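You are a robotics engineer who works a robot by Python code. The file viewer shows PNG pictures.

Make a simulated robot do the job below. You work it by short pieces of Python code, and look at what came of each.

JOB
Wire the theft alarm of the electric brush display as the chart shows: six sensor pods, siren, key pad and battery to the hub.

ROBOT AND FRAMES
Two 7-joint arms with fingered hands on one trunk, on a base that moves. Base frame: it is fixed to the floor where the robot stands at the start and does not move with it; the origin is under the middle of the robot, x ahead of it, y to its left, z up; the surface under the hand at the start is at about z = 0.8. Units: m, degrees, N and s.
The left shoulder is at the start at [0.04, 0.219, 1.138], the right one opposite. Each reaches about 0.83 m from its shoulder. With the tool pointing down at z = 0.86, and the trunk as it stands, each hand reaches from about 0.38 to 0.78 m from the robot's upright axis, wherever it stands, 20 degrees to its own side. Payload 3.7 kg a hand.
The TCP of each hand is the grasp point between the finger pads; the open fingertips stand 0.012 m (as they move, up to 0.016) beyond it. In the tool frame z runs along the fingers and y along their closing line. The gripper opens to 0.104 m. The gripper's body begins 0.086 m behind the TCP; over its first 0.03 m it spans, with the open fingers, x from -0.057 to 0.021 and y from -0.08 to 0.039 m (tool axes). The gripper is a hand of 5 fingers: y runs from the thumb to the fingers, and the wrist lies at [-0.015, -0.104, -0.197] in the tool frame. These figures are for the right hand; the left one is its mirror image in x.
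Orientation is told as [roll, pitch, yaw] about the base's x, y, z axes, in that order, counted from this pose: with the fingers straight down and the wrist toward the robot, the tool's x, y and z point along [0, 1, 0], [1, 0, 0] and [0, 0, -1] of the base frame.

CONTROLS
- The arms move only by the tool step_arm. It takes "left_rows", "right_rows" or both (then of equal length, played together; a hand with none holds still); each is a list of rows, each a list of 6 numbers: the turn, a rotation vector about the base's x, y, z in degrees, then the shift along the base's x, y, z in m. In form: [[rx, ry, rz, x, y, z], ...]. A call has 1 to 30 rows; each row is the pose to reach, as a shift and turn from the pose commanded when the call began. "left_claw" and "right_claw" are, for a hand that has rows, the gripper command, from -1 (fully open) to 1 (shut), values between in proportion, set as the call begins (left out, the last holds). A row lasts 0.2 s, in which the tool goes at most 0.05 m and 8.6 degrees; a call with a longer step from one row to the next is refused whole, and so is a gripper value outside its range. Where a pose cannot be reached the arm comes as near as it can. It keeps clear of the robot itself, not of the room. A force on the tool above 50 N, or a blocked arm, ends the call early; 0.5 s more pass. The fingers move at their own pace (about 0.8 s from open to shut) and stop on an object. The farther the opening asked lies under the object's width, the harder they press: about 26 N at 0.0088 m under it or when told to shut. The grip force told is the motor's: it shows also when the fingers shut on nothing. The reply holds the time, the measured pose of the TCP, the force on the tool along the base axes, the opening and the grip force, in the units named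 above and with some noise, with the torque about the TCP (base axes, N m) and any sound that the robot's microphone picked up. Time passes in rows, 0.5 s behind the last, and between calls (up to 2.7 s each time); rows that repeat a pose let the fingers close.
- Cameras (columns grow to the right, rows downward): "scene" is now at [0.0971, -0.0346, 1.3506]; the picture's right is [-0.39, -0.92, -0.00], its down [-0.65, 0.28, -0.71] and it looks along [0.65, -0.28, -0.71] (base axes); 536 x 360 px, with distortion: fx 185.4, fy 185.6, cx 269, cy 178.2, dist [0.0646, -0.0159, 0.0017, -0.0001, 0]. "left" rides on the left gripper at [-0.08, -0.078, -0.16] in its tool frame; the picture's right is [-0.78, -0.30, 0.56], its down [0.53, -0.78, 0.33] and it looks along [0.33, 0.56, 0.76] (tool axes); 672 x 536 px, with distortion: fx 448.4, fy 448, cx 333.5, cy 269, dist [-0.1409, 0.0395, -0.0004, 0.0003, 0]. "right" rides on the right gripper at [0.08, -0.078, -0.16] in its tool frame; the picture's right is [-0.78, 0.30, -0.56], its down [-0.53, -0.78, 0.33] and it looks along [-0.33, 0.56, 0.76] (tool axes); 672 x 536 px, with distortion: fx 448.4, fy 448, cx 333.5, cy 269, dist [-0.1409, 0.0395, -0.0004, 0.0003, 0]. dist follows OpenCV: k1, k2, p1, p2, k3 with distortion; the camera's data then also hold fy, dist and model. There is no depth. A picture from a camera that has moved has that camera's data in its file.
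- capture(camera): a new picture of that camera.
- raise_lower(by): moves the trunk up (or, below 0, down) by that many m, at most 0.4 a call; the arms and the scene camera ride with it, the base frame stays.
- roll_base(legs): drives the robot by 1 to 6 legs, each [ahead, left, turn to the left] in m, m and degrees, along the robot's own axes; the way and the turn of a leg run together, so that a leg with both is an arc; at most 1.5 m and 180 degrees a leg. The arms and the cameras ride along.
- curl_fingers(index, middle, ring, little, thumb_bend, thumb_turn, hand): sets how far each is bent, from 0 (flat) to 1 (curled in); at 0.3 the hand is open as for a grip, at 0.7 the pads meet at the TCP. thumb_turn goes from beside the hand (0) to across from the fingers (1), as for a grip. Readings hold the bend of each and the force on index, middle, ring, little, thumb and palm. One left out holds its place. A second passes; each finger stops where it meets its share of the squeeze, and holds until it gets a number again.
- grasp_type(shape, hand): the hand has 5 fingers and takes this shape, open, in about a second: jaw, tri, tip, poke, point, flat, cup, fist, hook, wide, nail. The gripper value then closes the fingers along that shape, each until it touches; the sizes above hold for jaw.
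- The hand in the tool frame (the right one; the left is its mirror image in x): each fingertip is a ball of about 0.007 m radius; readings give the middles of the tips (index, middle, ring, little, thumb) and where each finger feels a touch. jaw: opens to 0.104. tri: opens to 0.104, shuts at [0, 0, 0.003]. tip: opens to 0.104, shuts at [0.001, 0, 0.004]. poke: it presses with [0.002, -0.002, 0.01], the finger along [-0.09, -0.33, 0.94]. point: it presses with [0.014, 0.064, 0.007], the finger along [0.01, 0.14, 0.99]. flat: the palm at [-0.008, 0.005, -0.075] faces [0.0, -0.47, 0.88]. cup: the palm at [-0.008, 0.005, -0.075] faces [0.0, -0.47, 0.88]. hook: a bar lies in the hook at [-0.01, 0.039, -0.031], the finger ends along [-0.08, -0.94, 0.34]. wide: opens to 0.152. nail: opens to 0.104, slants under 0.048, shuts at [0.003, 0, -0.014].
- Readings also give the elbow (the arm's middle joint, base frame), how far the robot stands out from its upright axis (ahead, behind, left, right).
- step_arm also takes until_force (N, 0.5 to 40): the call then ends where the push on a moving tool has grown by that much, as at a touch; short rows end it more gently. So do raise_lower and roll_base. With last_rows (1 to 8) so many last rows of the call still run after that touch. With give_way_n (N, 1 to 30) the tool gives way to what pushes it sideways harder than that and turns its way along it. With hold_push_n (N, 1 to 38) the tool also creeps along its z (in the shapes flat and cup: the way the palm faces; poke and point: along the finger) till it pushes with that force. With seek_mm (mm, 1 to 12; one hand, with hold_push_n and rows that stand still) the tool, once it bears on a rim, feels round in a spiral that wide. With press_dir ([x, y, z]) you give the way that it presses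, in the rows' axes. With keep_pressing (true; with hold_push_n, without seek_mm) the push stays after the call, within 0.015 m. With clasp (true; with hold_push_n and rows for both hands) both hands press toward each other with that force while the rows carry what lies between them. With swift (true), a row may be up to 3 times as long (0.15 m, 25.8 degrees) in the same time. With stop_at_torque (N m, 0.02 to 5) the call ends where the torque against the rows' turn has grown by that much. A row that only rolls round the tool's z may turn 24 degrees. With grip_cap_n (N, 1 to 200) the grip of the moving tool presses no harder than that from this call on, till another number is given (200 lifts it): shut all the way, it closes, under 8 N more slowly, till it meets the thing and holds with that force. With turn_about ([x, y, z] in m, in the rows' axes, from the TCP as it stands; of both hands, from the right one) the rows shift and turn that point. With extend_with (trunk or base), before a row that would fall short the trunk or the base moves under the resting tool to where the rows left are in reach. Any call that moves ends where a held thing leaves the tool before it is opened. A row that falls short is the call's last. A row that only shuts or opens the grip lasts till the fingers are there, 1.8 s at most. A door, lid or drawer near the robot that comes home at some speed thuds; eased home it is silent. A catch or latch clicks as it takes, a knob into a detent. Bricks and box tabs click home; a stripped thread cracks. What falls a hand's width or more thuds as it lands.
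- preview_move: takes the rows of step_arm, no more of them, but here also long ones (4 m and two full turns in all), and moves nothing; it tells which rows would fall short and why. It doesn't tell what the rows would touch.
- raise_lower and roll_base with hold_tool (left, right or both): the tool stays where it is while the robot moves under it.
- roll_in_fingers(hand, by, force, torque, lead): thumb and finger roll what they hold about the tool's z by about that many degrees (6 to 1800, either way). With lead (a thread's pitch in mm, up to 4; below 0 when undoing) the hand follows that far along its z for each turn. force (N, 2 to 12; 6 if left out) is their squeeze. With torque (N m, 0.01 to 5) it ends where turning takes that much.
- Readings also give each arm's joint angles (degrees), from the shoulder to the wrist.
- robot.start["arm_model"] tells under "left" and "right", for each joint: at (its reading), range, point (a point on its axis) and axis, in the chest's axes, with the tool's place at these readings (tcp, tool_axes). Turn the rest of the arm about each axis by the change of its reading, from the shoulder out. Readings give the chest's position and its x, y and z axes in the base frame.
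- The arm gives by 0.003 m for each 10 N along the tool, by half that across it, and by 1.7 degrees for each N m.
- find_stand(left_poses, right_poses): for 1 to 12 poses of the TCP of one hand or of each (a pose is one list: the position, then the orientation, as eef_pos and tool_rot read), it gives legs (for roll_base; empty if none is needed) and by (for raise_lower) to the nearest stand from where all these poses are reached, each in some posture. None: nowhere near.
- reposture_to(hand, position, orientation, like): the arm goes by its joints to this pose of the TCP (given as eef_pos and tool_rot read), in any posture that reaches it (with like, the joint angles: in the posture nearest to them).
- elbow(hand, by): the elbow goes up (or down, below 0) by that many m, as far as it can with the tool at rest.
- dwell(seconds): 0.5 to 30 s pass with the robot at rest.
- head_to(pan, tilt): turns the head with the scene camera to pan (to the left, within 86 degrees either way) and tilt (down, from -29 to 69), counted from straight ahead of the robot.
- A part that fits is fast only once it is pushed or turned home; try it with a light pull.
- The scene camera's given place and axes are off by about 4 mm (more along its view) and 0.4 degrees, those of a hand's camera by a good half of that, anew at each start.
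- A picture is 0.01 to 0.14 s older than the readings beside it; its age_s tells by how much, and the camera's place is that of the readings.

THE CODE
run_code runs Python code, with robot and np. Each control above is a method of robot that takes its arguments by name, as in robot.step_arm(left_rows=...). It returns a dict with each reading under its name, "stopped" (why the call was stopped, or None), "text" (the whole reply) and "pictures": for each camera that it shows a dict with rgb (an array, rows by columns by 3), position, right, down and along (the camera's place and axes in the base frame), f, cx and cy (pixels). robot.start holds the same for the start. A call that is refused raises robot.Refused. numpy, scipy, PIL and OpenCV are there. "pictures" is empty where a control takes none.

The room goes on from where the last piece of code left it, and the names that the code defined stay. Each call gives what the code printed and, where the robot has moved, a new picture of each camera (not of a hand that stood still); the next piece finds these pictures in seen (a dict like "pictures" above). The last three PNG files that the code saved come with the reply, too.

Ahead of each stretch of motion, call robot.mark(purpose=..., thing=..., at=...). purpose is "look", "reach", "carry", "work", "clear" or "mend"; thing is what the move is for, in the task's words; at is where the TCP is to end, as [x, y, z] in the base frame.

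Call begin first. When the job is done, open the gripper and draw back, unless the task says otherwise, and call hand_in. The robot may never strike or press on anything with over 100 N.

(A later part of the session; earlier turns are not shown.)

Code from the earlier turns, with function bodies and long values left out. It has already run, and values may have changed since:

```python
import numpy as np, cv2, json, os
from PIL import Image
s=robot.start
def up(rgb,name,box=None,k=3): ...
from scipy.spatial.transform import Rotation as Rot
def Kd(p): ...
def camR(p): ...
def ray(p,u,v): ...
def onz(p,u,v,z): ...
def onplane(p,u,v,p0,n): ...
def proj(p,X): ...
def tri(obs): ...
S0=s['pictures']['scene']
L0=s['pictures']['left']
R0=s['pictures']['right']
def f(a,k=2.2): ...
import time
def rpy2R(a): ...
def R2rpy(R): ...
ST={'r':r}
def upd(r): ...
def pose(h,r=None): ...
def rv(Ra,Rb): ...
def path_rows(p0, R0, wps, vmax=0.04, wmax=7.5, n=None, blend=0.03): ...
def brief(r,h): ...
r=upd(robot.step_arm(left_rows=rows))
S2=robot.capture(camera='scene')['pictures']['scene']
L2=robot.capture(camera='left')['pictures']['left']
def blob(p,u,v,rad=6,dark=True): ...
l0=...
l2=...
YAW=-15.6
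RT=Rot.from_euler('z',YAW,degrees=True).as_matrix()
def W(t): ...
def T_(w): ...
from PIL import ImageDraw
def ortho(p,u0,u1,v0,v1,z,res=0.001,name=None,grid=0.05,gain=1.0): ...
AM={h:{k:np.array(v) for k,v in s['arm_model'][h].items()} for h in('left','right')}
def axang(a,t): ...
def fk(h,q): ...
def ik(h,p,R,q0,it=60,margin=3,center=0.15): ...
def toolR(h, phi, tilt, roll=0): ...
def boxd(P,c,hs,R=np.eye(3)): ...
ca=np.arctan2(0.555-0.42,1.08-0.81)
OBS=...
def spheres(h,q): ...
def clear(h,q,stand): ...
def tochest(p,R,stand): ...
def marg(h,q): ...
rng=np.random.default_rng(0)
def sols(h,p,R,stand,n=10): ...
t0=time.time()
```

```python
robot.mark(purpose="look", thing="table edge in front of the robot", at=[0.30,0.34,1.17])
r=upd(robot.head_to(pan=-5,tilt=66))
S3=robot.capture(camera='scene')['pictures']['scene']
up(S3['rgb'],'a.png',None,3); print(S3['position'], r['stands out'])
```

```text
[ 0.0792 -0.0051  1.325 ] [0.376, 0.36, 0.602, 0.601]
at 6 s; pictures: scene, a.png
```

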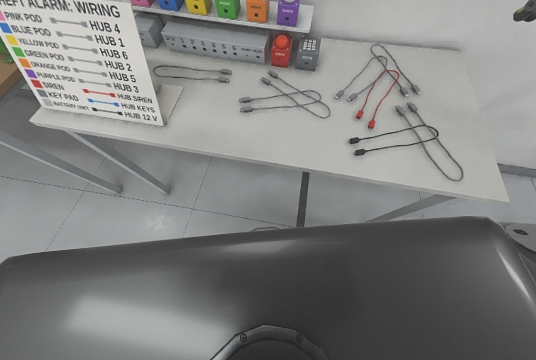

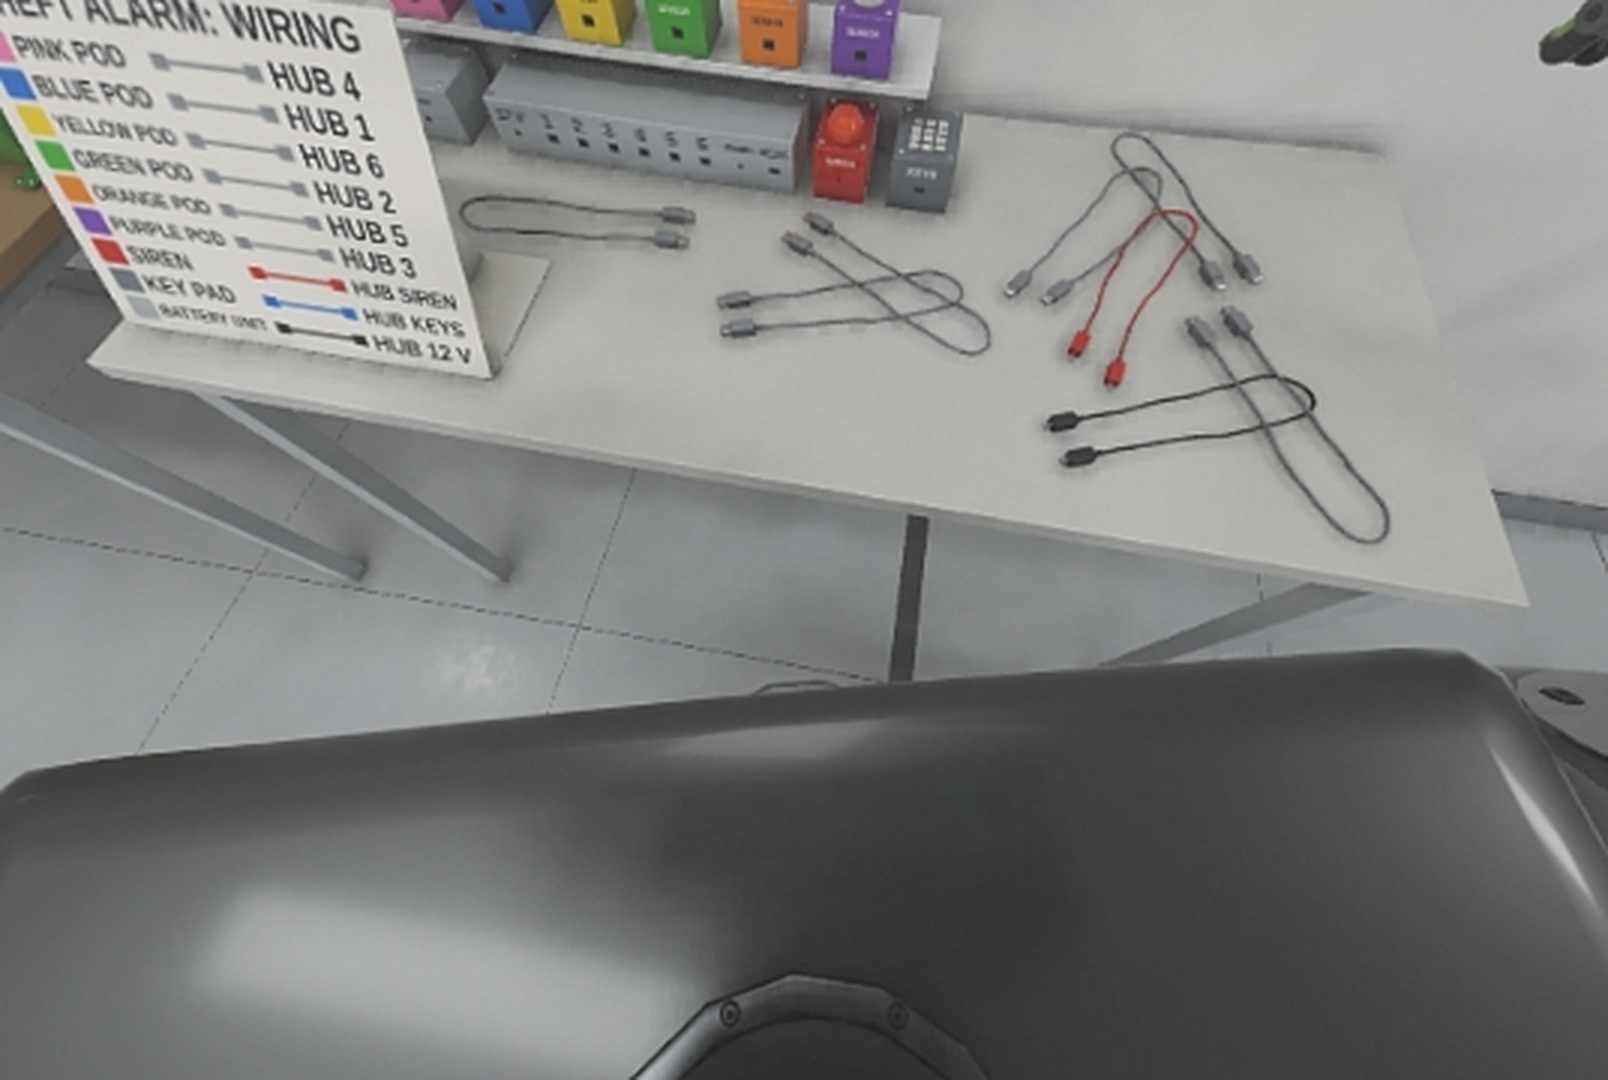

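```python
def wpose(pT,RTt): return [*map(float,W(pT)),*map(float,R2rpy(RT@RTt))]
for u in (0.78,0.88,0.95,1.0,1.05):
    a=robot.find_stand(right_poses=[wpose((u,0.1,0.84),toolR('right',0,30))]); print(u,{k:v for k,v in a.items() if k not in('pictures',)})
print('chest edge',T_(onz(S3,267,230,1.2)),onz(S3,267,230,1.2),'base front',onz(S3,267,227,0.25))
print('table FL',T_(onz(S3,*f((88,362),3),0.808)),'FR',T_(onz(S3,*f((1528,605),3),0.808)))
for nm,uv in dict(legL=(503,580),leg2=(355,578)).items(): print(nm,T_(onz(S3,*f(uv,3),0)))
print('legR',T_(onz(S0,*f((1043,865),3),0)))
```

```text
0.78 {'stopped': None, 'text': 'legs: [[0.225, 0.075, 0.0]]\nby: 0.0', 'legs': [[0.225, 0.075, 0.0]], 'by': 0.0}
0.88 {'stopped': None, 'text': 'legs: [[0.3, 0.15, 0.0]]\nby: 0.0', 'legs': [[0.3, 0.15, 0.0]], 'by': 0.0}
0.95 {'stopped': None, 'text': 'legs: [[0.375, 0.075, 0.0]]\nby: 0.0', 'legs': [[0.375, 0.075, 0.0]], 'by': 0.0}
1.0 {'stopped': None, 'text': 'legs: [[0.375, 0.075, 0.0], [0.0, 0.0, 15.0]]\nby: 0.0', 'legs': [[0.375, 0.075, 0.0], [0.0, 0.0, 15.0]], 'by': 0.0}
1.05 {'stopped': None, 'text': 'legs: [[0.45, 0.225, 0.0]]\nby: 0.0', 'legs': [[0.45, 0.225, 0.0]], 'by': 0.0}
chest edge [0.0958 0.0211 1.2   ] [ 0.0979 -0.0054  1.2   ] base front [ 0.2567 -0.009   0.25  ]
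table FL [0.3643 0.8796 0.808 ] FR [ 0.3591 -0.5987  0.808 ]
legL [0.4002 0.8457 0.    ]
leg2 [0.3428 1.1921 0.    ]
legR [ 0.4029 -0.547   0.    ]
at 6 s; pictures: scene
```

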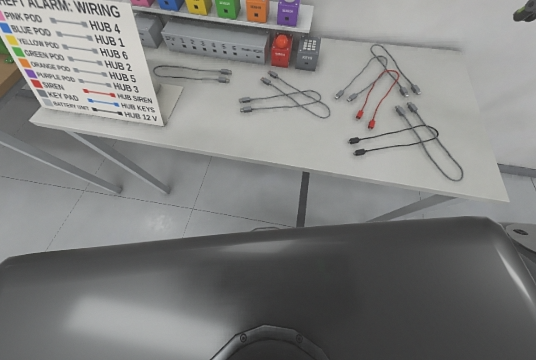

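```python
def manifold(h,p,R,stand,n=14):
    pc,Rc=tochest(p,R,stand);out=[];m=AM[h]
    wr=pc+Rc@np.array([0.015*(1 if h=='left' else -1),-0.1045,-0.1973])
    if np.linalg.norm(wr-m['point'][1])>0.605: return []
    for i in range(n):
        q0=rng.uniform([0,0,-140,30,-160,-110,-170],[130,110,30,120,160,110,170])
        q,e=ik(h,pc,Rc,q0,it=30,center=0,margin=6)
        if e<0.002:out.append(q)
    return out
t0=time.time()
res=[]
for tilt in (20,30):
  for hd in (-30,0,25):
    for v in (0.0,0.15,0.3,0.45):
        stand=(0.18,v,hd,1.22);line=[]
        for nm,pp in [('bat',(0.755,0.67,0.835)),('batin',(0.78,0.67,0.835)),('h12',(0.76,0.538,0.835)),('pink',(0.83,0.645,0.938))]:
            qs=manifold('left',pp,toolR('left',0,tilt),stand)
            line.append((nm,max([clear('left',q,stand)[0] for q in qs],default=None)))
        print(tilt,hd,v,line)
print(time.time()-t0)
```

```text
20 -30 0.0 [('bat', 0.017), ('batin', -0.004), ('h12', 0.047), ('pink', -0.012)]
20 -30 0.15 [('bat', 0.034), ('batin', 0.031), ('h12', -0.005), ('pink', -0.012)]
20 -30 0.3 [('bat', -0.005), ('batin', 0.031), ('h12', 0.044), ('pink', -0.012)]
20 -30 0.45 [('bat', 0.014), ('batin', 0.031), ('h12', 0.045), ('pink', -0.012)]
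20 0 0.0 [('bat', None), ('batin', None), ('h12', 0.032), ('pink', None)]
20 0 0.15 [('bat', -0.029), ('batin', -0.017), ('h12', 0.017), ('pink', -0.012)]
20 0 0.3 [('bat', -0.054), ('batin', 0.001), ('h12', -0.004), ('pink', -0.012)]
20 0 0.45 [('bat', -0.009), ('batin', 0.009), ('h12', -0.021), ('pink', -0.012)]
20 25 0.0 [('bat', None), ('batin', None), ('h12', None), ('pink', None)]
20 25 0.15 [('bat', None), ('batin', None), ('h12', -0.038), ('pink', None)]
20 25 0.3 [('bat', -0.042), ('batin', None), ('h12', -0.045), ('pink', None)]
20 25 0.45 [('bat', -0.042), ('batin', None), ('h12', None), ('pink', None)]
30 -30 0.0 [('bat', 0.009), ('batin', 0.003), ('h12', 0.015), ('pink', 0.02)]
30 -30 0.15 [('bat', 0.015), ('batin', 0.009), ('h12', 0.045), ('pink', 0.02)]
30 -30 0.3 [('bat', 0.005), ('batin', 0.012), ('h12', 0.01), ('pink', 0.021)]
30 -30 0.45 [('bat', 0.013), ('batin', 0.029), ('h12', 0.023), ('pink', 0.02)]
30 0 0.0 [('bat', -0.058), ('batin', None), ('h12', 0.009), ('pink', 0.02)]
30 0 0.15 [('bat', -0.047), ('batin', -0.012), ('h12', 0.006), ('pink', 0.02)]
30 0 0.3 [('bat', -0.047), ('batin', -0.034), ('h12', -0.046), ('pink', 0.02)]
30 0 0.45 [('bat', -0.045), ('batin', -0.048), ('h12', -0.051), ('pink', 0.02)]
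30 25 0.0 [('bat', None), ('batin', None), ('h12', None), ('pink', None)]
30 25 0.15 [('bat', -0.052), ('batin', None), ('h12', -0.05), ('pink', None)]
30 25 0.3 [('bat', -0.056), ('batin', -0.042), ('h12', -0.051), ('pink', None)]
30 25 0.45 [('bat', -0.053), ('batin', -0.044), ('h12', None), ('pink', None)]
9.022898435592651
at 6 s; pictures: none, as the robot has not moved
```

```python
def sub1(w,a,b):
    a=a-w*(w@a);b=b-w*(w@b);return np.degrees(np.arctan2(w@np.cross(a,b),a@b))
def sub2(w1,w2,p,q):
    c=w1@w2;al=(c*(w2@p)-w1@q)/(c*c-1);be=(c*(w1@q)-w2@p)/(c*c-1);n=np.cross(w1,w2)
    g=(p@p-al*al-be*be-2*al*be*c)/(n@n)
    if g<0:return []
    return [(sub1(w1,z,q),sub1(w2,p,z)) for z in (al*w1+be*w2+sg*np.sqrt(g)*n for sg in(1,-1))]
def three(ws,R):
    out=[]
    for a,b in sub2(ws[0],ws[1],ws[2],R@ws[2]):
        R3=(axang(ws[0],np.radians(a))@axang(ws[1],np.radians(b))).T@R
        x=np.cross(ws[2],ws[1]);out.append(np.array([a,b,sub1(ws[2],x,R3@x)]))
    return out
def wrap(q): return (q+180)%360-180
for h in AM: AM[h]['axis']=AM[h]['axis']/np.linalg.norm(AM[h]['axis'],axis=1)[:,None]
Q4={}
for h in AM:
    m=AM[h];qs=np.arange(14,145,0.5);S_=m['point'][1];Wp=[axang(m['axis'][3],np.radians(a-m['at'][3]))@(m['point'][5]-m['point'][3])+m['point'][3] for a in qs]
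    Q4[h]=(qs,np.array([np.linalg.norm(w-S_) for w in Wp]))
print(Q4['left'][1][[0,10,20,40,-1]])
def sweep(h,p,R,stand,step=10,mg=4):
    pc,Rc=tochest(p,R,stand);m=AM[h];S_=m['point'][1];R0_=m['tool_axes'].T
    wr=pc+Rc@(R0_.T@(m['point'][5]-m['tcp']));d=np.linalg.norm(wr-S_)
    qs,ds=Q4[h]
    if d>ds.max() or d<ds.min():return []
    q4=np.interp(-d,-ds,qs);R4=axang(m['axis'][3],np.radians(q4-m['at'][3]))
    w0=R4@(m['point'][5]-m['point'][3])+m['point'][3]-S_;n=(wr-S_)/d
    Ra=Rot.align_vectors([n],[w0/np.linalg.norm(w0)])[0].as_matrix();out=[]
    for psi in np.arange(0,360,step):
        Rs=axang(n,np.radians(psi))@Ra
        for a in three(m['axis'][:3],Rs):
            qa=wrap(a+m['at'][:3])
            if np.any(qa<m['range'][:3,0]+mg) or np.any(qa>m['range'][:3,1]-mg):continue
            for b in three(m['axis'][4:],(Rs@R4).T@Rc@R0_.T):
                q=np.r_[qa,q4,wrap(b+m['at'][4:])]
                if marg(h,q)>=mg:out.append(q)
    return out
def best(h,p,R,stand,step=12,keys=None):
    qs=sweep(h,p,R,stand,step)
    if not qs:return None
    q=max(qs,key=lambda q:min(clear(h,q,stand)[0],0.04)+0.0003*min(marg(h,q),30));return clear(h,q,stand)[0],q.round().astype(int).tolist()
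t0=time.time()
for hd in (-30,-45,-60):
    for v in (0.0,0.1,0.2,0.3):
        stand=(0.17,v,hd,1.22);line=[]
        for nm,pp,ph in [('bat',(0.755,0.67,0.835),0),('h12',(0.76,0.538,0.835),0),('pink',(0.83,0.645,0.938),0),('G1',(0.68,0.315,0.815),-87),('hk',(0.77,0.206,0.835),0),('keys',(0.77,0.0,0.835),0)]:
            b=best('left',pp,toolR('left',ph,28),stand)
            line.append((nm,b if nm=='bat' else (b and b[0])))
        print(hd,v,line)
print(time.time()-t0)
```

```text
[0.6104 0.6083 0.605  0.5951 0.2252]
-30 0.0 [('bat', (0.004, [46, 42, 112, 55, -39, -38, 12])), ('h12', 0.059), ('pink', 0.014), ('G1', 0.001), ('hk', 0.044), ('keys', 0.062)]
-30 0.1 [('bat', (0.018, [57, 24, 110, 79, -36, -41, 5])), ('h12', 0.056), ('pink', 0.014), ('G1', 0.002), ('hk', 0.06), ('keys', 0.062)]
-30 0.2 [('bat', (0.027, [93, 27, 137, 94, -3, -23, -69])), ('h12', 0.048), ('pink', 0.014), ('G1', 0.002), ('hk', 0.06), ('keys', None)]
-30 0.3 [('bat', (0.021, [93, 10, 138, 103, 9, -20, -68])), ('h12', 0.029), ('pink', 0.014), ('G1', -0.032), ('hk', 0.048), ('keys', None)]
-45 0.0 [('bat', (0.013, [22, 56, 139, 50, -33, -40, 8])), ('h12', 0.062), ('pink', 0.014), ('G1', 0.0), ('hk', 0.06), ('keys', 0.062)]
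-45 0.1 [('bat', (0.035, [43, 41, 124, 78, -29, -46, 0])), ('h12', 0.062), ('pink', 0.014), ('G1', 0.002), ('hk', 0.06), ('keys', 0.062)]
-45 0.2 [('bat', (0.041, [79, 40, 131, 96, -20, -34, -41])), ('h12', 0.057), ('pink', 0.014), ('G1', 0.002), ('hk', 0.06), ('keys', 0.062)]
-45 0.3 [('bat', (0.04, [94, 33, 138, 108, 6, -29, -72])), ('h12', 0.046), ('pink', 0.014), ('G1', 0.002), ('hk', 0.06), ('keys', None)]
-60 0.0 [('bat', (-0.001, [150, 119, 21, 31, -42, -33, 6])), ('h12', 0.049), ('pink', 0.014), ('G1', 0.002), ('hk', 0.06), ('keys', 0.062)]
-60 0.1 [('bat', (0.027, [5, 41, 139, 71, -17, -53, 17])), ('h12', 0.045), ('pink', 0.014), ('G1', 0.002), ('hk', 0.06), ('keys', 0.062)]
-60 0.2 [('bat', (0.043, [111, 77, 121, 93, -11, -32, -78])), ('h12', 0.04), ('pink', 0.014), ('G1', 0.002), ('hk', 0.043), ('keys', 0.062)]
-60 0.3 [('bat', (0.039, [-27, 108, -76, 107, 18, -40, -119])), ('h12', 0.043), ('pink', 0.014), ('G1', 0.002), ('hk', 0.06), ('keys', 0.062)]
3.7654569149017334
at 6 s; pictures: none, as the robot has not moved
```

```python
def stand_now(r=None):
    r=r or ST['r'];c=T_(r['chest position']);return (c[0],c[1],r['robot x, y, heading'][2]-YAW,c[2])
def leg_to(u,v,hd):
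    x,y,h0=ST['r']['robot x, y, heading'];g=W((u,v,0));th=np.radians(wrap(hd+YAW-h0))
    d=Rot.from_euler('z',-h0,degrees=True).as_matrix()[:2,:2]@(g[:2]-[x,y])
    V=np.eye(2) if abs(th)<1e-4 else np.array([[np.sin(th),-(1-np.cos(th))],[1-np.cos(th),np.sin(th)]])/th
    a=np.linalg.solve(V,d);return [float(a[0]),float(a[1]),float(np.degrees(th))]
def tpose(h,r=None):
    p_,R_=pose(h,r);return T_(p_),RT.T@R_
lg=leg_to(0.16,0.12,-35);print(lg)
robot.mark(purpose="reach", thing="blue lead", at=[float(a) for a in W((0.60,0.226,1.17))])
r=upd(robot.roll_base(legs=[lg]));brief(r,'left');print(r['robot x, y, heading'],stand_now(),r['stands out'],tpose('left')[0],tpose('right')[0])
r=upd(robot.head_to(pan=55,tilt=45))
def cap(c): return robot.capture(camera=c)['pictures'][c]
S4=cap('scene');L4=cap('left');R4=cap('right')
up(S4['rgb'],'a.png',None,3);up(L4['rgb'],'b.png',None,2.2)
```

```text
[0.13776198588298613, 0.15192369328222274, -50.599999999999994]
 t 8.9 stop: None | left [0.6374, 0.0639, 1.1704] [0.0, -0.2, -50.2] F [0.0, -0.3, -0.5] M [-0.01, 0.01, 0.0] w 0.1037 gf 0.1 ff [0.0, 0.0, 0.1, 0.0, 0.0, 0.1] q [107.1, 84.4, -49.3, 127.0, 101.3, -107.6, 43.7]
[0.1864, 0.0737, -50.0] (np.float64(0.1555050026051104), np.float64(0.12242832255971083), -34.4, np.float64(1.1375999999999997)) [0.376, 0.361, 0.602, 0.602] [0.5967 0.233  1.1704] [ 0.1931 -0.3454  1.1775]
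at 11 s; pictures: scene, right, left, a.png, b.png
```

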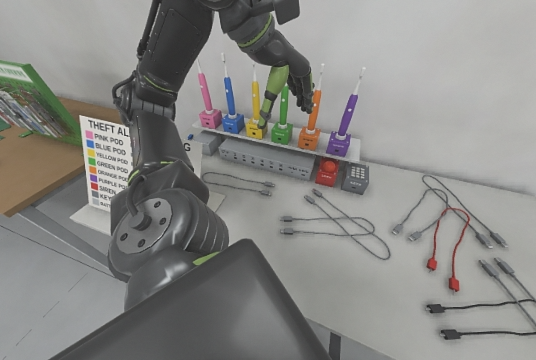

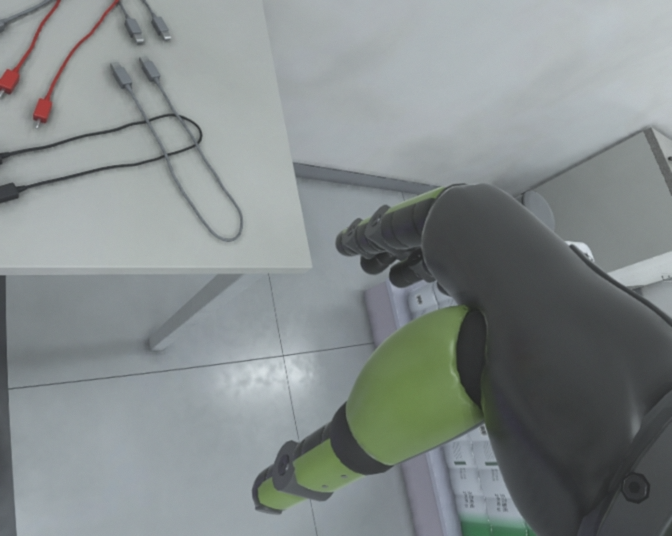

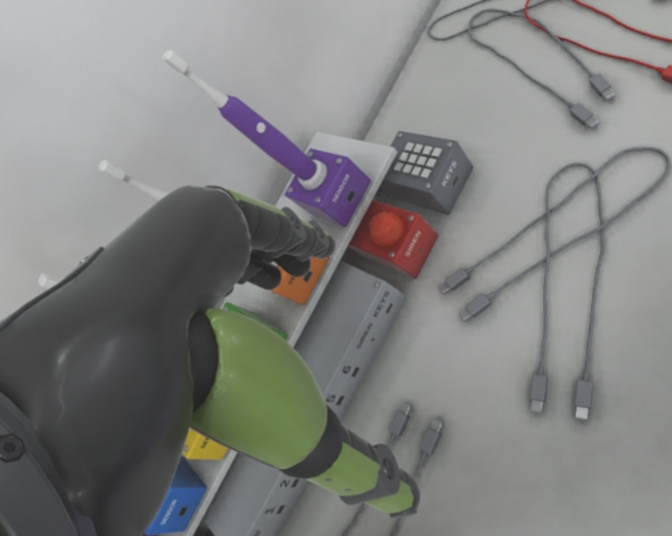

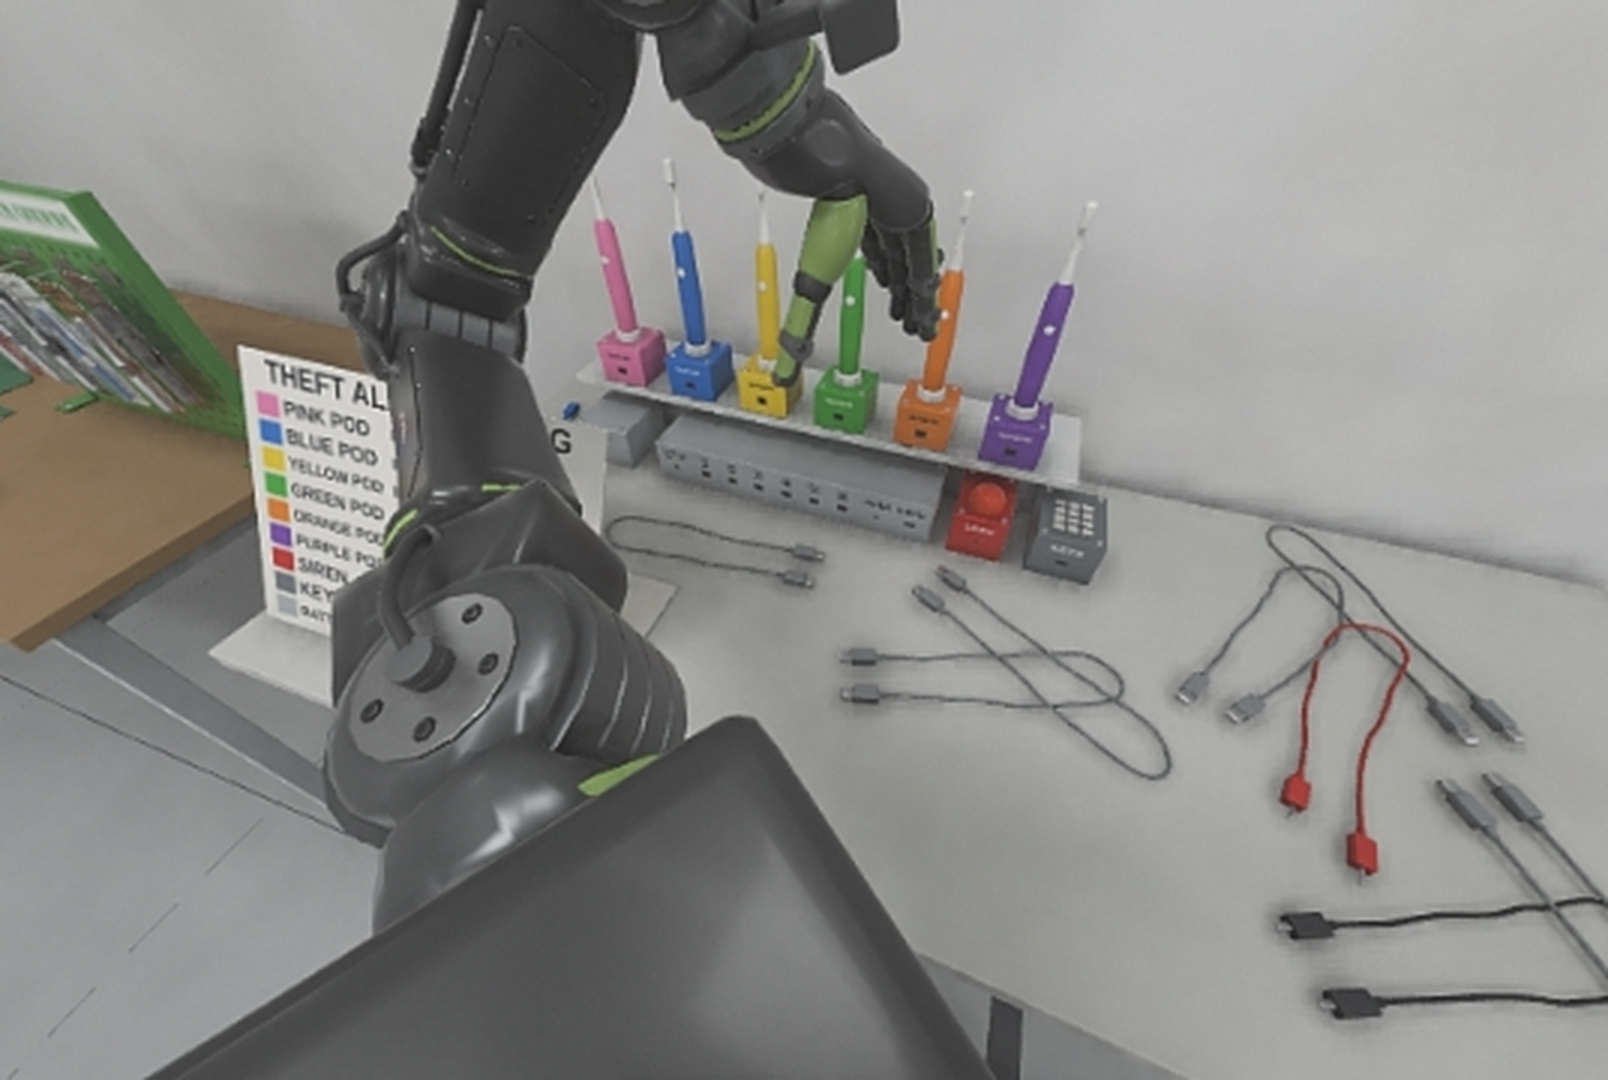

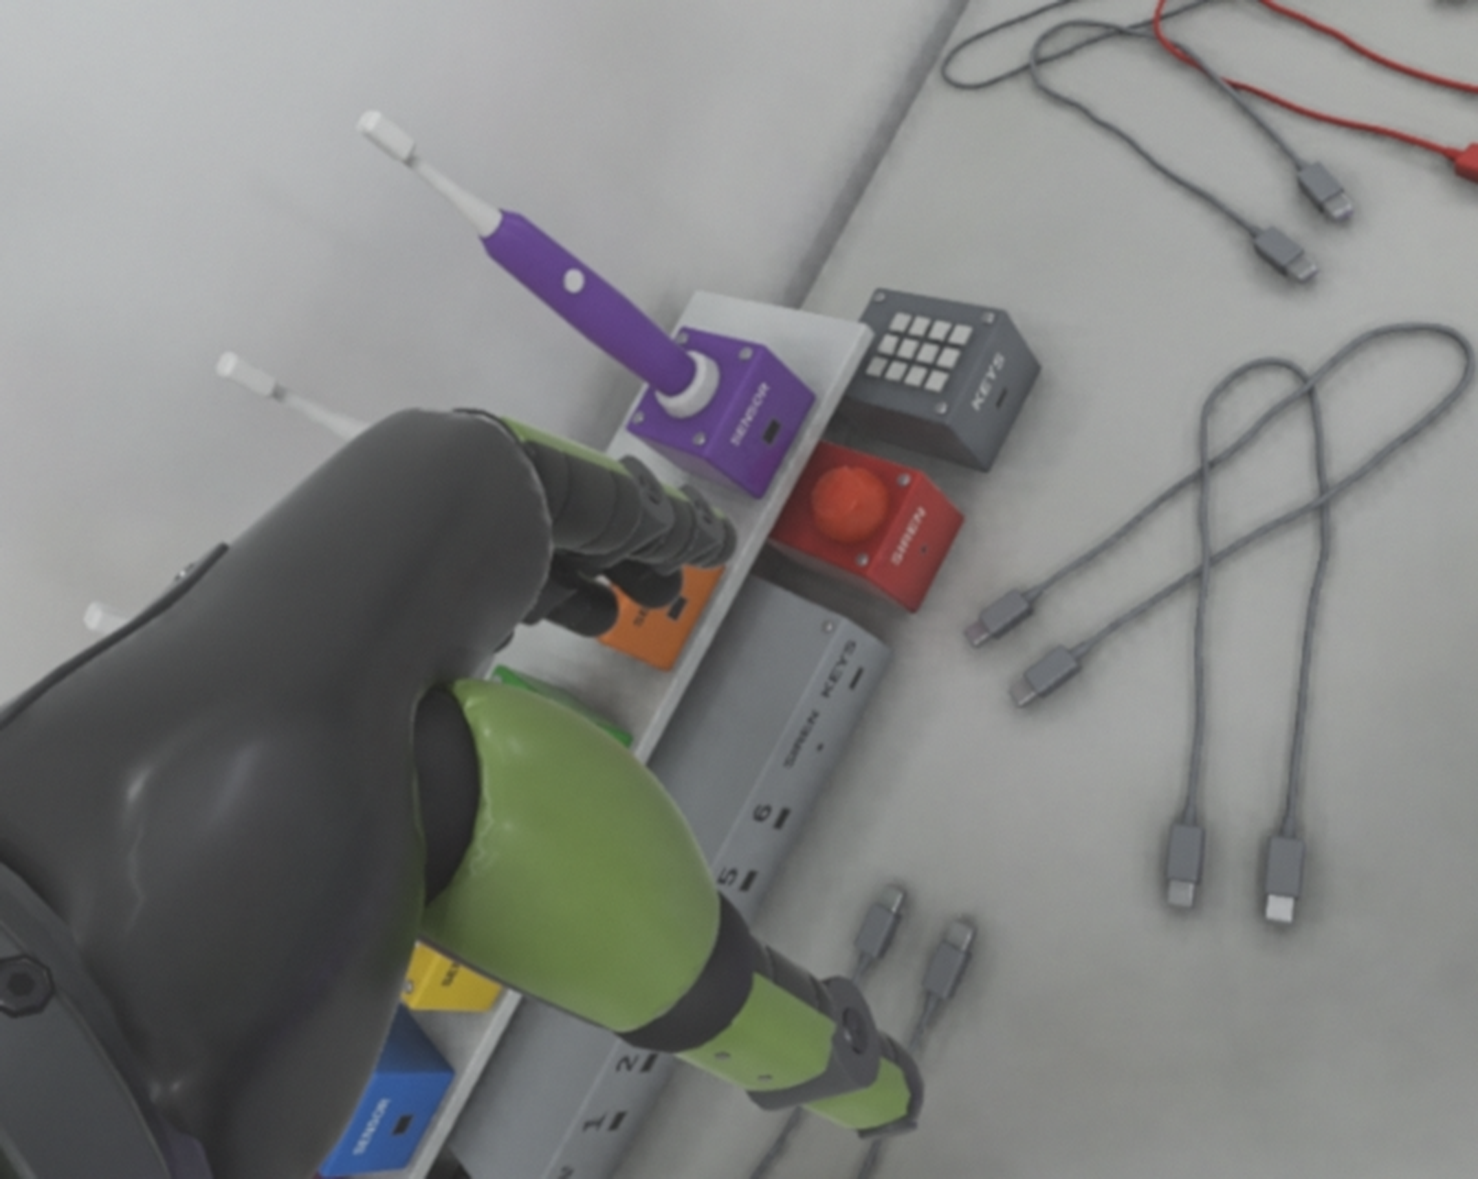

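```python
def mosaic(items,name,k=10,cols=4,half=22):
    tiles=[]
    for p_,u,v in items:
        t=cv2.getRectSubPix(p_['rgb'],(2*half,2*half),(float(u),float(v)))
        t=cv2.resize(t,None,fx=k,fy=k,interpolation=cv2.INTER_CUBIC).astype(float)
        lo,hi=np.percentile(t,0.2),np.percentile(t,99.9);tiles.append(np.clip((t-lo)/(hi-lo)*255,0,255).astype('u1'))
    while len(tiles)%cols:tiles.append(tiles[0]*0)
    Image.fromarray(np.vstack([np.hstack(tiles[i:i+cols]) for i in range(0,len(tiles),cols)])).save(name)
mosaic([(L4,*f(a)) for a in [(880,920),(950,955),(1183,865),(1281,880),(997,618),(1043,678),(1285,255),(1325,190)]]+[(R4,136,32),(R4,161,28),(R4,121,75),(R4,150,70)],'a.png',9)
mosaic([(L4,*f(a)) for a in [(772,431),(1001,396),(781,818),(402,1124)]]+[(L0,*f(l0[n])) for n in('orange','green','h6','hk')]+[(L2,*f(a)) for a in [(1088,108),(1108,148),(1308,160),(1362,198)]],'b.png',9)
up(S4['rgb'],'c.png',(170,110,240,180),12)
print(T_(onz(S4,*f((571,410),3),0.815)))
```

```text
[0.8976 0.8182 0.815 ]
at 11 s; pictures: a.png, b.png, c.png
```

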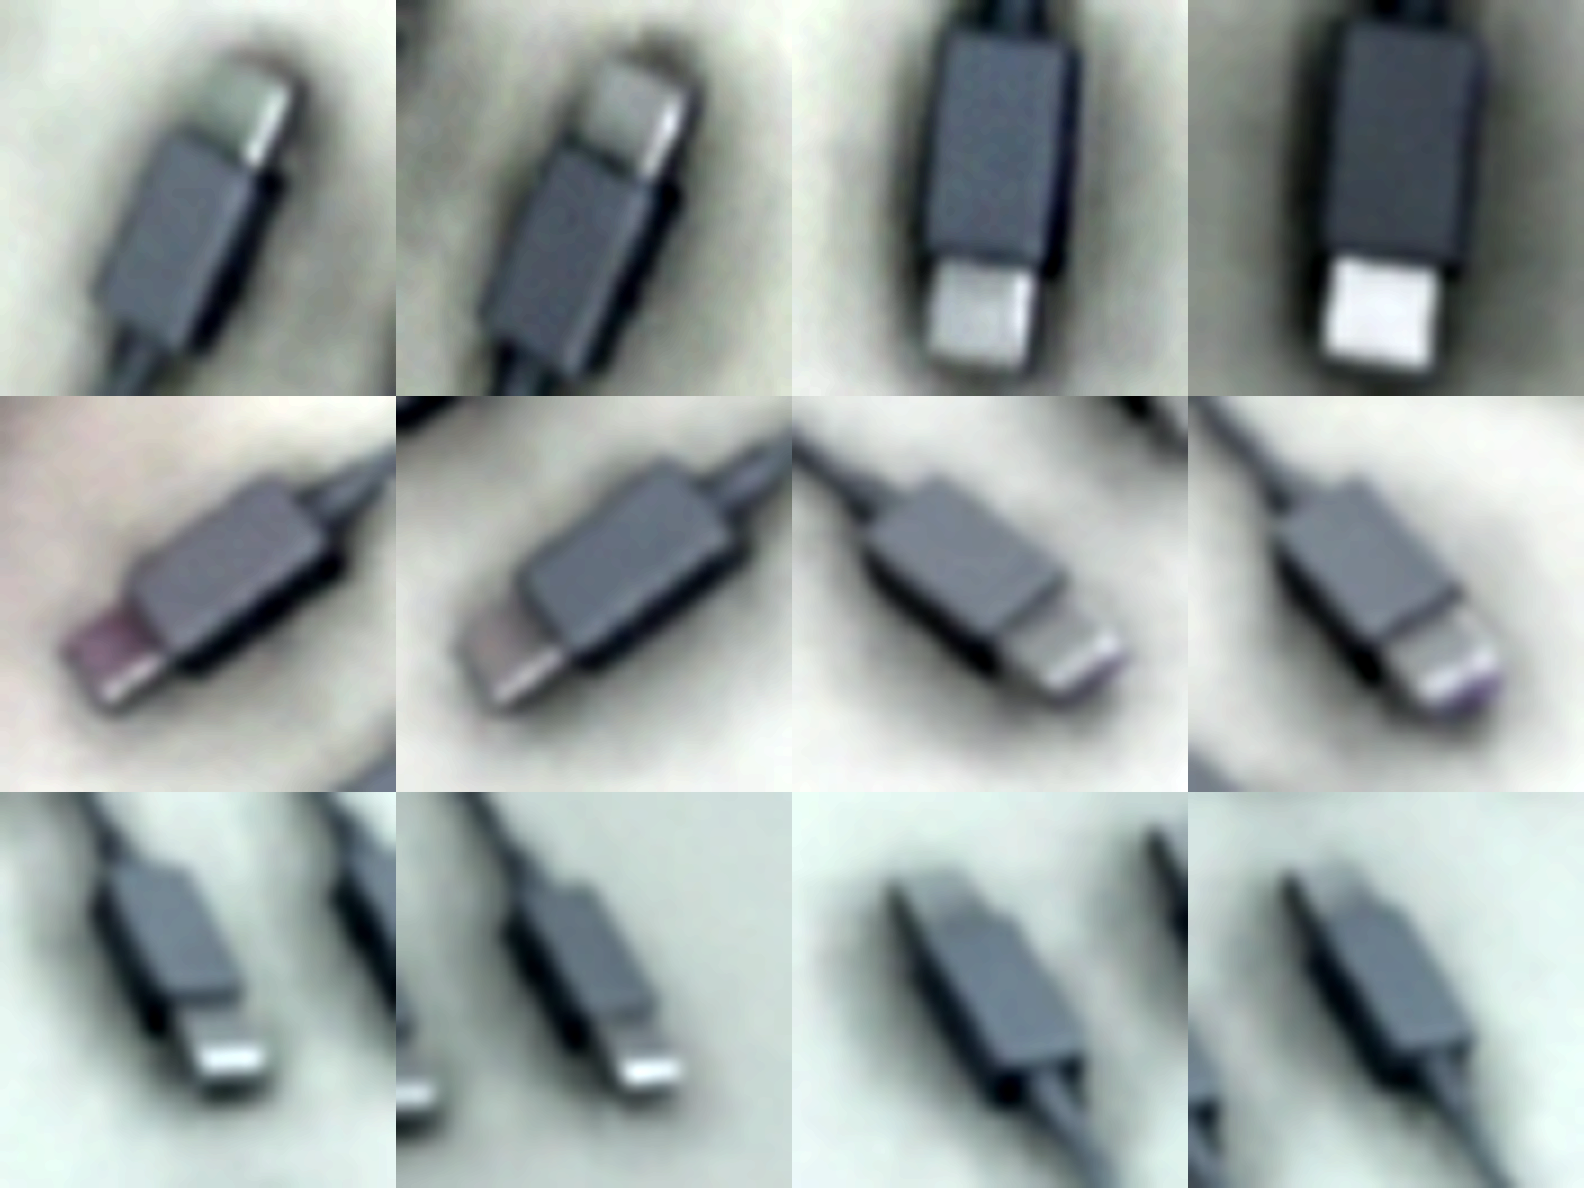

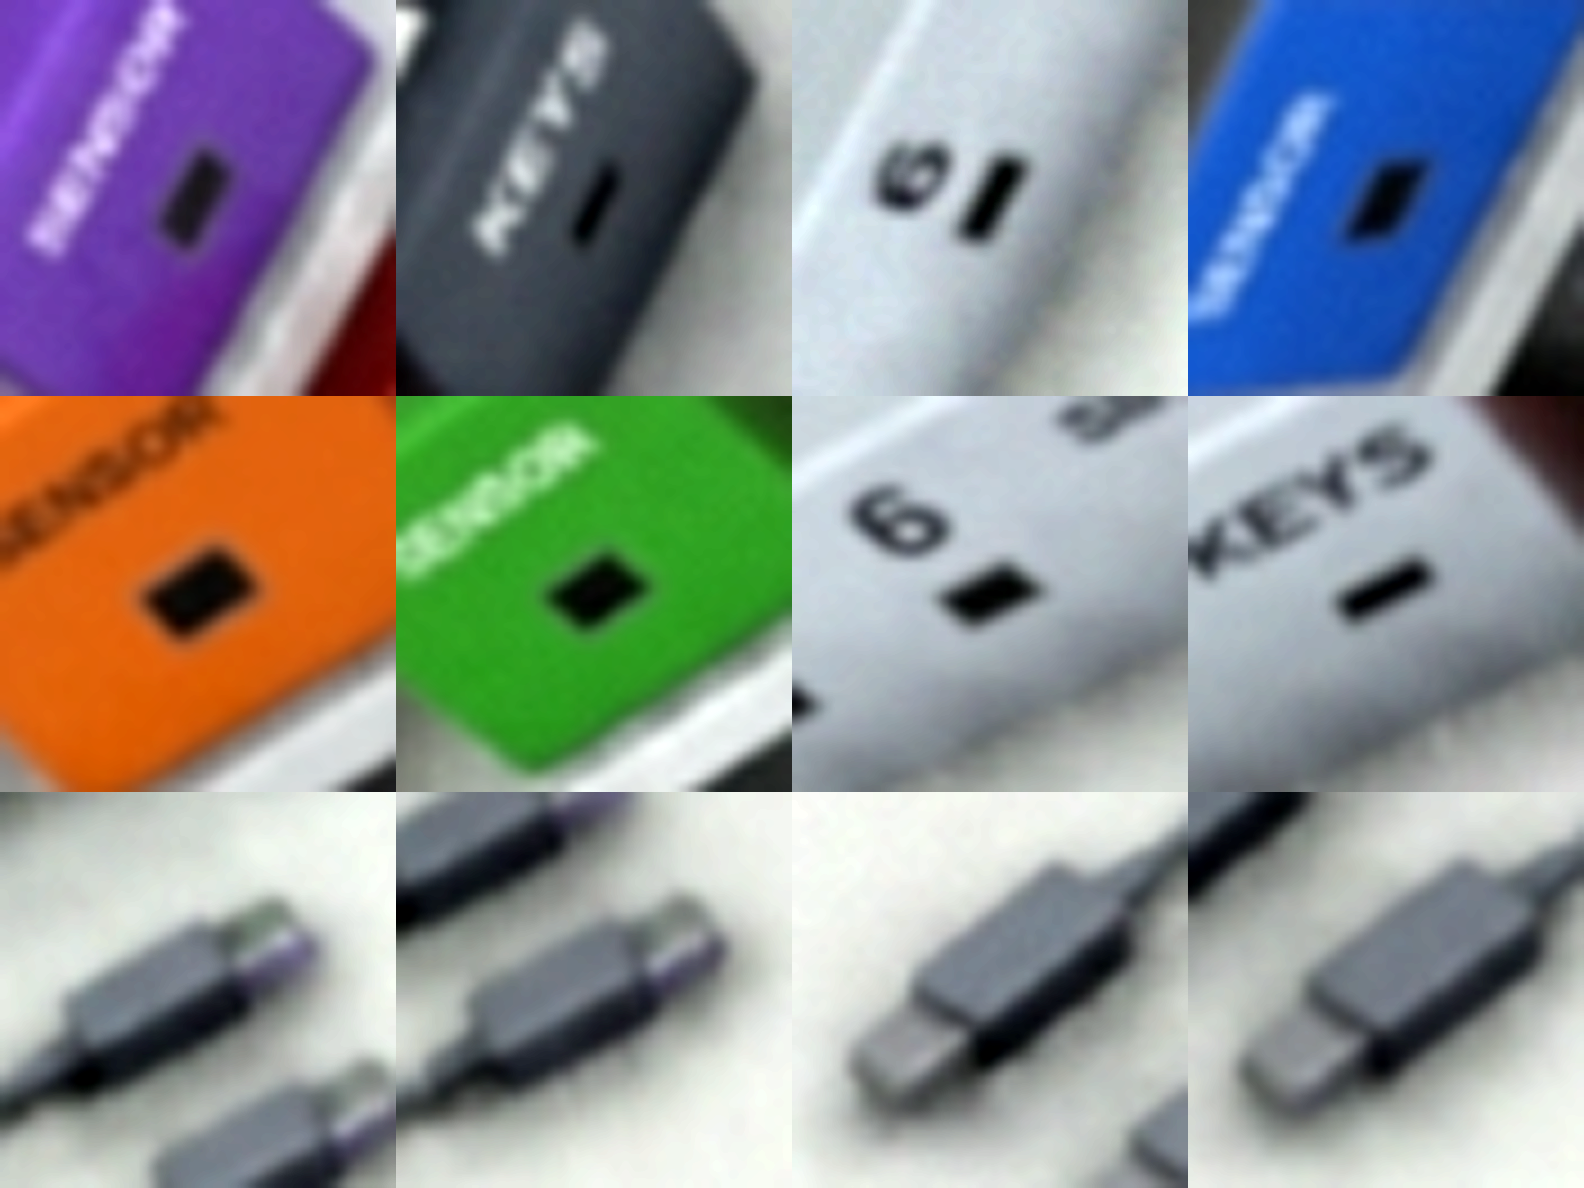

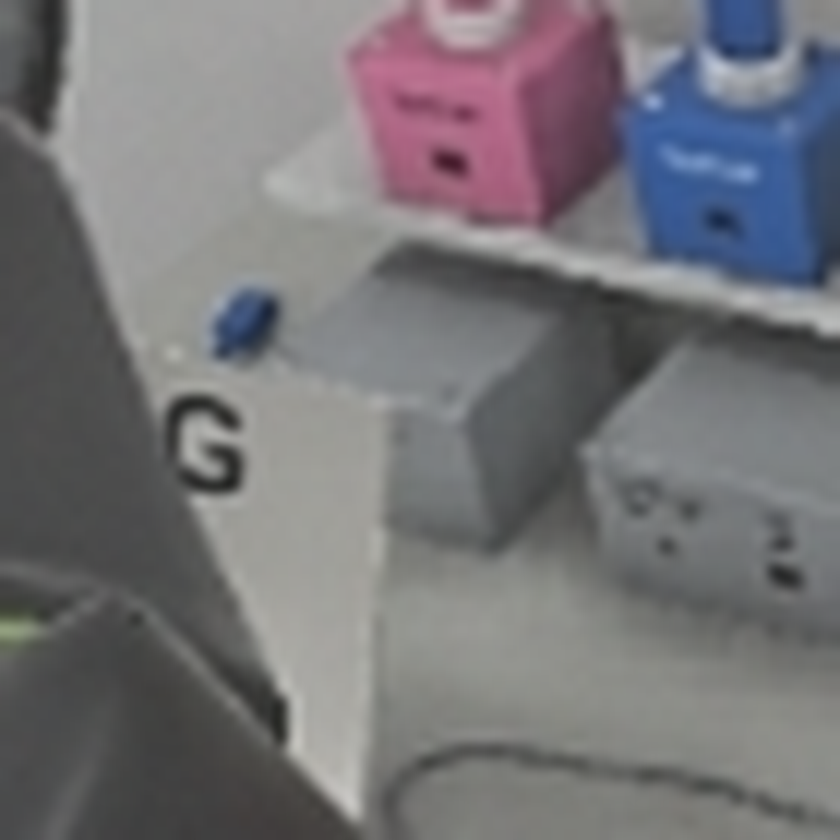

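```python
l4={'purple':(772,431),'keys':(1001,396),'siren':(924,550),'hk':(856,678),'hs':(820,747),'h6':(781,818),'h5':(748,880),'h1':(617,1121),'blue':(402,1124)}
r0={'keys':(481,154),'siren':(380,44)}
for n in l4:
    obs=[(L4,*blob(L4,*f(l4[n])))]
    if n in l0: obs.append((L0,*blob(L0,*f(l0[n]))))
    if n in l2: obs.append((L2,*blob(L2,*f(l2[n]),rad=5)))
    if n in r0: obs.append((R0,*blob(R0,*f(r0[n]),rad=5)))
    X,e=tri(obs);print(n,T_(X),e)
for n,obs in dict(keysBR=[(L4,(1041,368)),(L0,(1237,148)),(R0,(508,217))],keysBL=[(L4,(988,470)),(L0,(1088,213)),(R0,(435,138))],sirBL=[(L4,(914,612)),(L0,(918,296))],shelfFR=[(L4,(872,325)),(R0,(560,42))],purpBL=[(L4,(760,497)),(L0,(818,79))]).items():
    X,e=tri([(p_,*f(a)) for p_,a in obs]);print(n,T_(X),e)
print('tip purple',T_(tri([(L4,*f((368,117))),(S4,*f((1091,203),3)),(S2,*f((1288,259),3))])[0]))
print('tip pink',T_(tri([(S0,*f((58,158),3)),(S4,*f((591,165),3)),(S2,*f((855,199),3))])[0]))
for n,a,b in [('cTL',(238,345),(612,309)),('cTR',(607,431),(828,383))]:
    X,e=tri([(S4,*f(a,3)),(S2,*f(b,3))]);print(n,T_(X),e)
```

```text
purple [0.8564 0.1017 0.9368] [0.0, 0.0]
keys [0.7978 0.0077 0.8354] [0.0012, 0.002, 0.0017]
siren [0.7922 0.1128 0.831 ] [0.0055, 0.006, 0.0009]
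hk [0.8017 0.1988 0.8283] [0.0001, 0.0001]
hs [0.8114 0.247  0.8229] [0.0039, 0.0039]
h6 [0.7986 0.2906 0.8315] [0.0022, 0.0002, 0.0024]
h5 [0.7981 0.3324 0.8315] [0.0025, 0.0002, 0.0024]
h1 [0.7967 0.4992 0.8327] [0.0023, 0.0023]
blue [0.8521 0.5386 0.9379] [0.0026, 0.0007, 0.002]
keysBR [ 0.8005 -0.0309  0.8074] [0.0019, 0.0025, 0.0035]
keysBL [0.7991 0.0451 0.8099] [0.0012, 0.0019, 0.0023]
sirBL [0.8056 0.1446 0.7979] [0.0, 0.0]
shelfFR [0.8442 0.0188 0.9178] [0.0005, 0.0005]
purpBL [0.8593 0.1345 0.9158] [0.0002, 0.0002]
tip purple [0.8802 0.1025 1.1973]
tip pink [0.7917 0.5752 1.2154]
cTL [0.5776 0.8923 1.062 ] [0.001, 0.001]
cTR [0.5636 0.4395 1.0786] [0.0014, 0.0014]
at 11 s; pictures: none, as the robot has not moved
```

```python
PODV=dict(pink=0.647,blue=0.538,yellow=0.429,green=0.320,orange=0.211,purple=0.102)
I3=np.eye(3)
OBS={'chart':(np.array([0.49,0.645,0.945]),np.array([0.004,0.205,0.153]),Rot.from_euler('y',np.arctan2(0.14,0.27)).as_matrix()),
     'table':(np.array([0.685,0.14,0.79]),np.array([0.325,0.74,0.018]),I3),
     'shelf':(np.array([0.893,0.375,0.910]),np.array([0.05,0.357,0.006]),I3),
     'row':(np.array([0.845,0.35,0.845]),np.array([0.047,0.385,0.035]),I3),
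     'wall':(np.array([1.13,0.2,1.2]),np.array([0.1,2,1]),I3)}
for n,v in PODV.items():
    OBS['pod_'+n]=(np.array([0.883,v,0.945]),np.array([0.03,0.033,0.032]),I3)
    OBS['br_'+n]=(np.array([0.883,v,1.09]),np.array([0.013,0.013,0.115]),I3)
def spheres(h,q):
    pp,RR,pts,_=fk(h,q);sg=1 if h=='right' else -1;P=[];rad=[]
    def seg(a,b,r0,r1,n=6):
        for t in np.linspace(0,1,n):P.append(a+(b-a)*t);rad.append(r0+(r1-r0)*t)
    seg(pts[1],pts[3],0.065,0.06);seg(pts[3],pts[5],0.06,0.055,10)
    tl=lambda x,y,z:pp+RR@np.array([sg*x,y,z])
    seg(pts[5],tl(-0.017,-0.02,-0.10),0.055,0.042,4);seg(pts[5],tl(0.085,-0.085,-0.172),0.015,0.024,5)
    seg(tl(0,-0.05,-0.095),tl(0,-0.028,-0.04),0.02,0.012,3)
    return np.array(P),np.array(rad)
def clear(h,q,stand,all=False):
    P,rad=spheres(h,q);Rb=Rot.from_euler('z',stand[2],degrees=True).as_matrix();P=P@Rb.T+np.array([stand[0],stand[1],stand[3]])
    d={k:round(float((boxd(P,*o)-rad).min()),3) for k,o in OBS.items()}
    if all:return {k:v for k,v in d.items() if v<0.05}
    k=min(d,key=d.get);return d[k],k
for hd in (-20,-35,-50):
  for v in (0.3,0.45,0.6):
    stand=(0.17,v,hd,1.225)
    qs=sweep('left',(0.895,0.82,0.815),toolR('left',0,28),stand,10)
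    if not qs:print(hd,v,None);continue
    qs=sorted(qs,key=lambda q:-clear('left',q,stand,True).get('chart',0.05)-0.0003*marg('left',q))
    print(hd,v,qs[0].round(),clear('left',qs[0],stand,True), sum(clear('left',q,stand,True).get('chart',0.05)>0.015 for q in qs),len(qs))
```

```text
-20 0.3 [ 71.  32. 142.  25.  11.  22. -78.] {'chart': -0.015, 'table': 0.03, 'shelf': 0.001, 'row': 0.011, 'pod_pink': 0.018, 'br_pink': 0.043} 0 52
-20 0.45 [ 83.  11. 143.  52. -18.  18. -45.] {'chart': 0.031, 'table': 0.031, 'shelf': 0.001, 'row': 0.011, 'pod_pink': 0.018, 'br_pink': 0.043} 4 51
-20 0.6 [  84.   26. -142.   51.   73.  -61.  166.] {'chart': 0.034, 'table': 0.03, 'shelf': 0.001, 'row': 0.011, 'pod_pink': 0.018, 'br_pink': 0.043} 4 49
-35 0.3 [  65.   74. -126.   44.   67.  -33.  145.] {'chart': 0.017, 'table': 0.03, 'shelf': 0.001, 'row': 0.011, 'pod_pink': 0.018, 'br_pink': 0.043} 4 50
-35 0.45 [ 85.  24. 140.  67. -19.   5. -42.] {'table': 0.031, 'shelf': 0.001, 'row': 0.011, 'pod_pink': 0.018, 'br_pink': 0.043} 9 49
-35 0.6 [  80.   56. -127.   70. -125.   69.   -7.] {'chart': 0.047, 'table': 0.03, 'shelf': 0.001, 'row': 0.011, 'pod_pink': 0.018, 'br_pink': 0.043} 5 46
-50 0.3 [  29.   87. -111.   47. -103.   19.  -26.] {'table': 0.03, 'shelf': 0.001, 'row': 0.011, 'pod_pink': 0.019, 'br_pink': 0.043} 10 59
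-50 0.45 [ -31.   92.  -29.   74. -130.   48.   -7.] {'table': 0.03, 'shelf': 0.002, 'row': 0.011, 'pod_pink': 0.019, 'br_pink': 0.043} 11 51
-50 0.6 [  59.   81. -103.   81. -134.   71.   -5.] {'table': 0.03, 'shelf': 0.001, 'row': 0.011, 'pod_pink': 0.018, 'br_pink': 0.043} 7 46
at 11 s; pictures: none, as the robot has not moved
```

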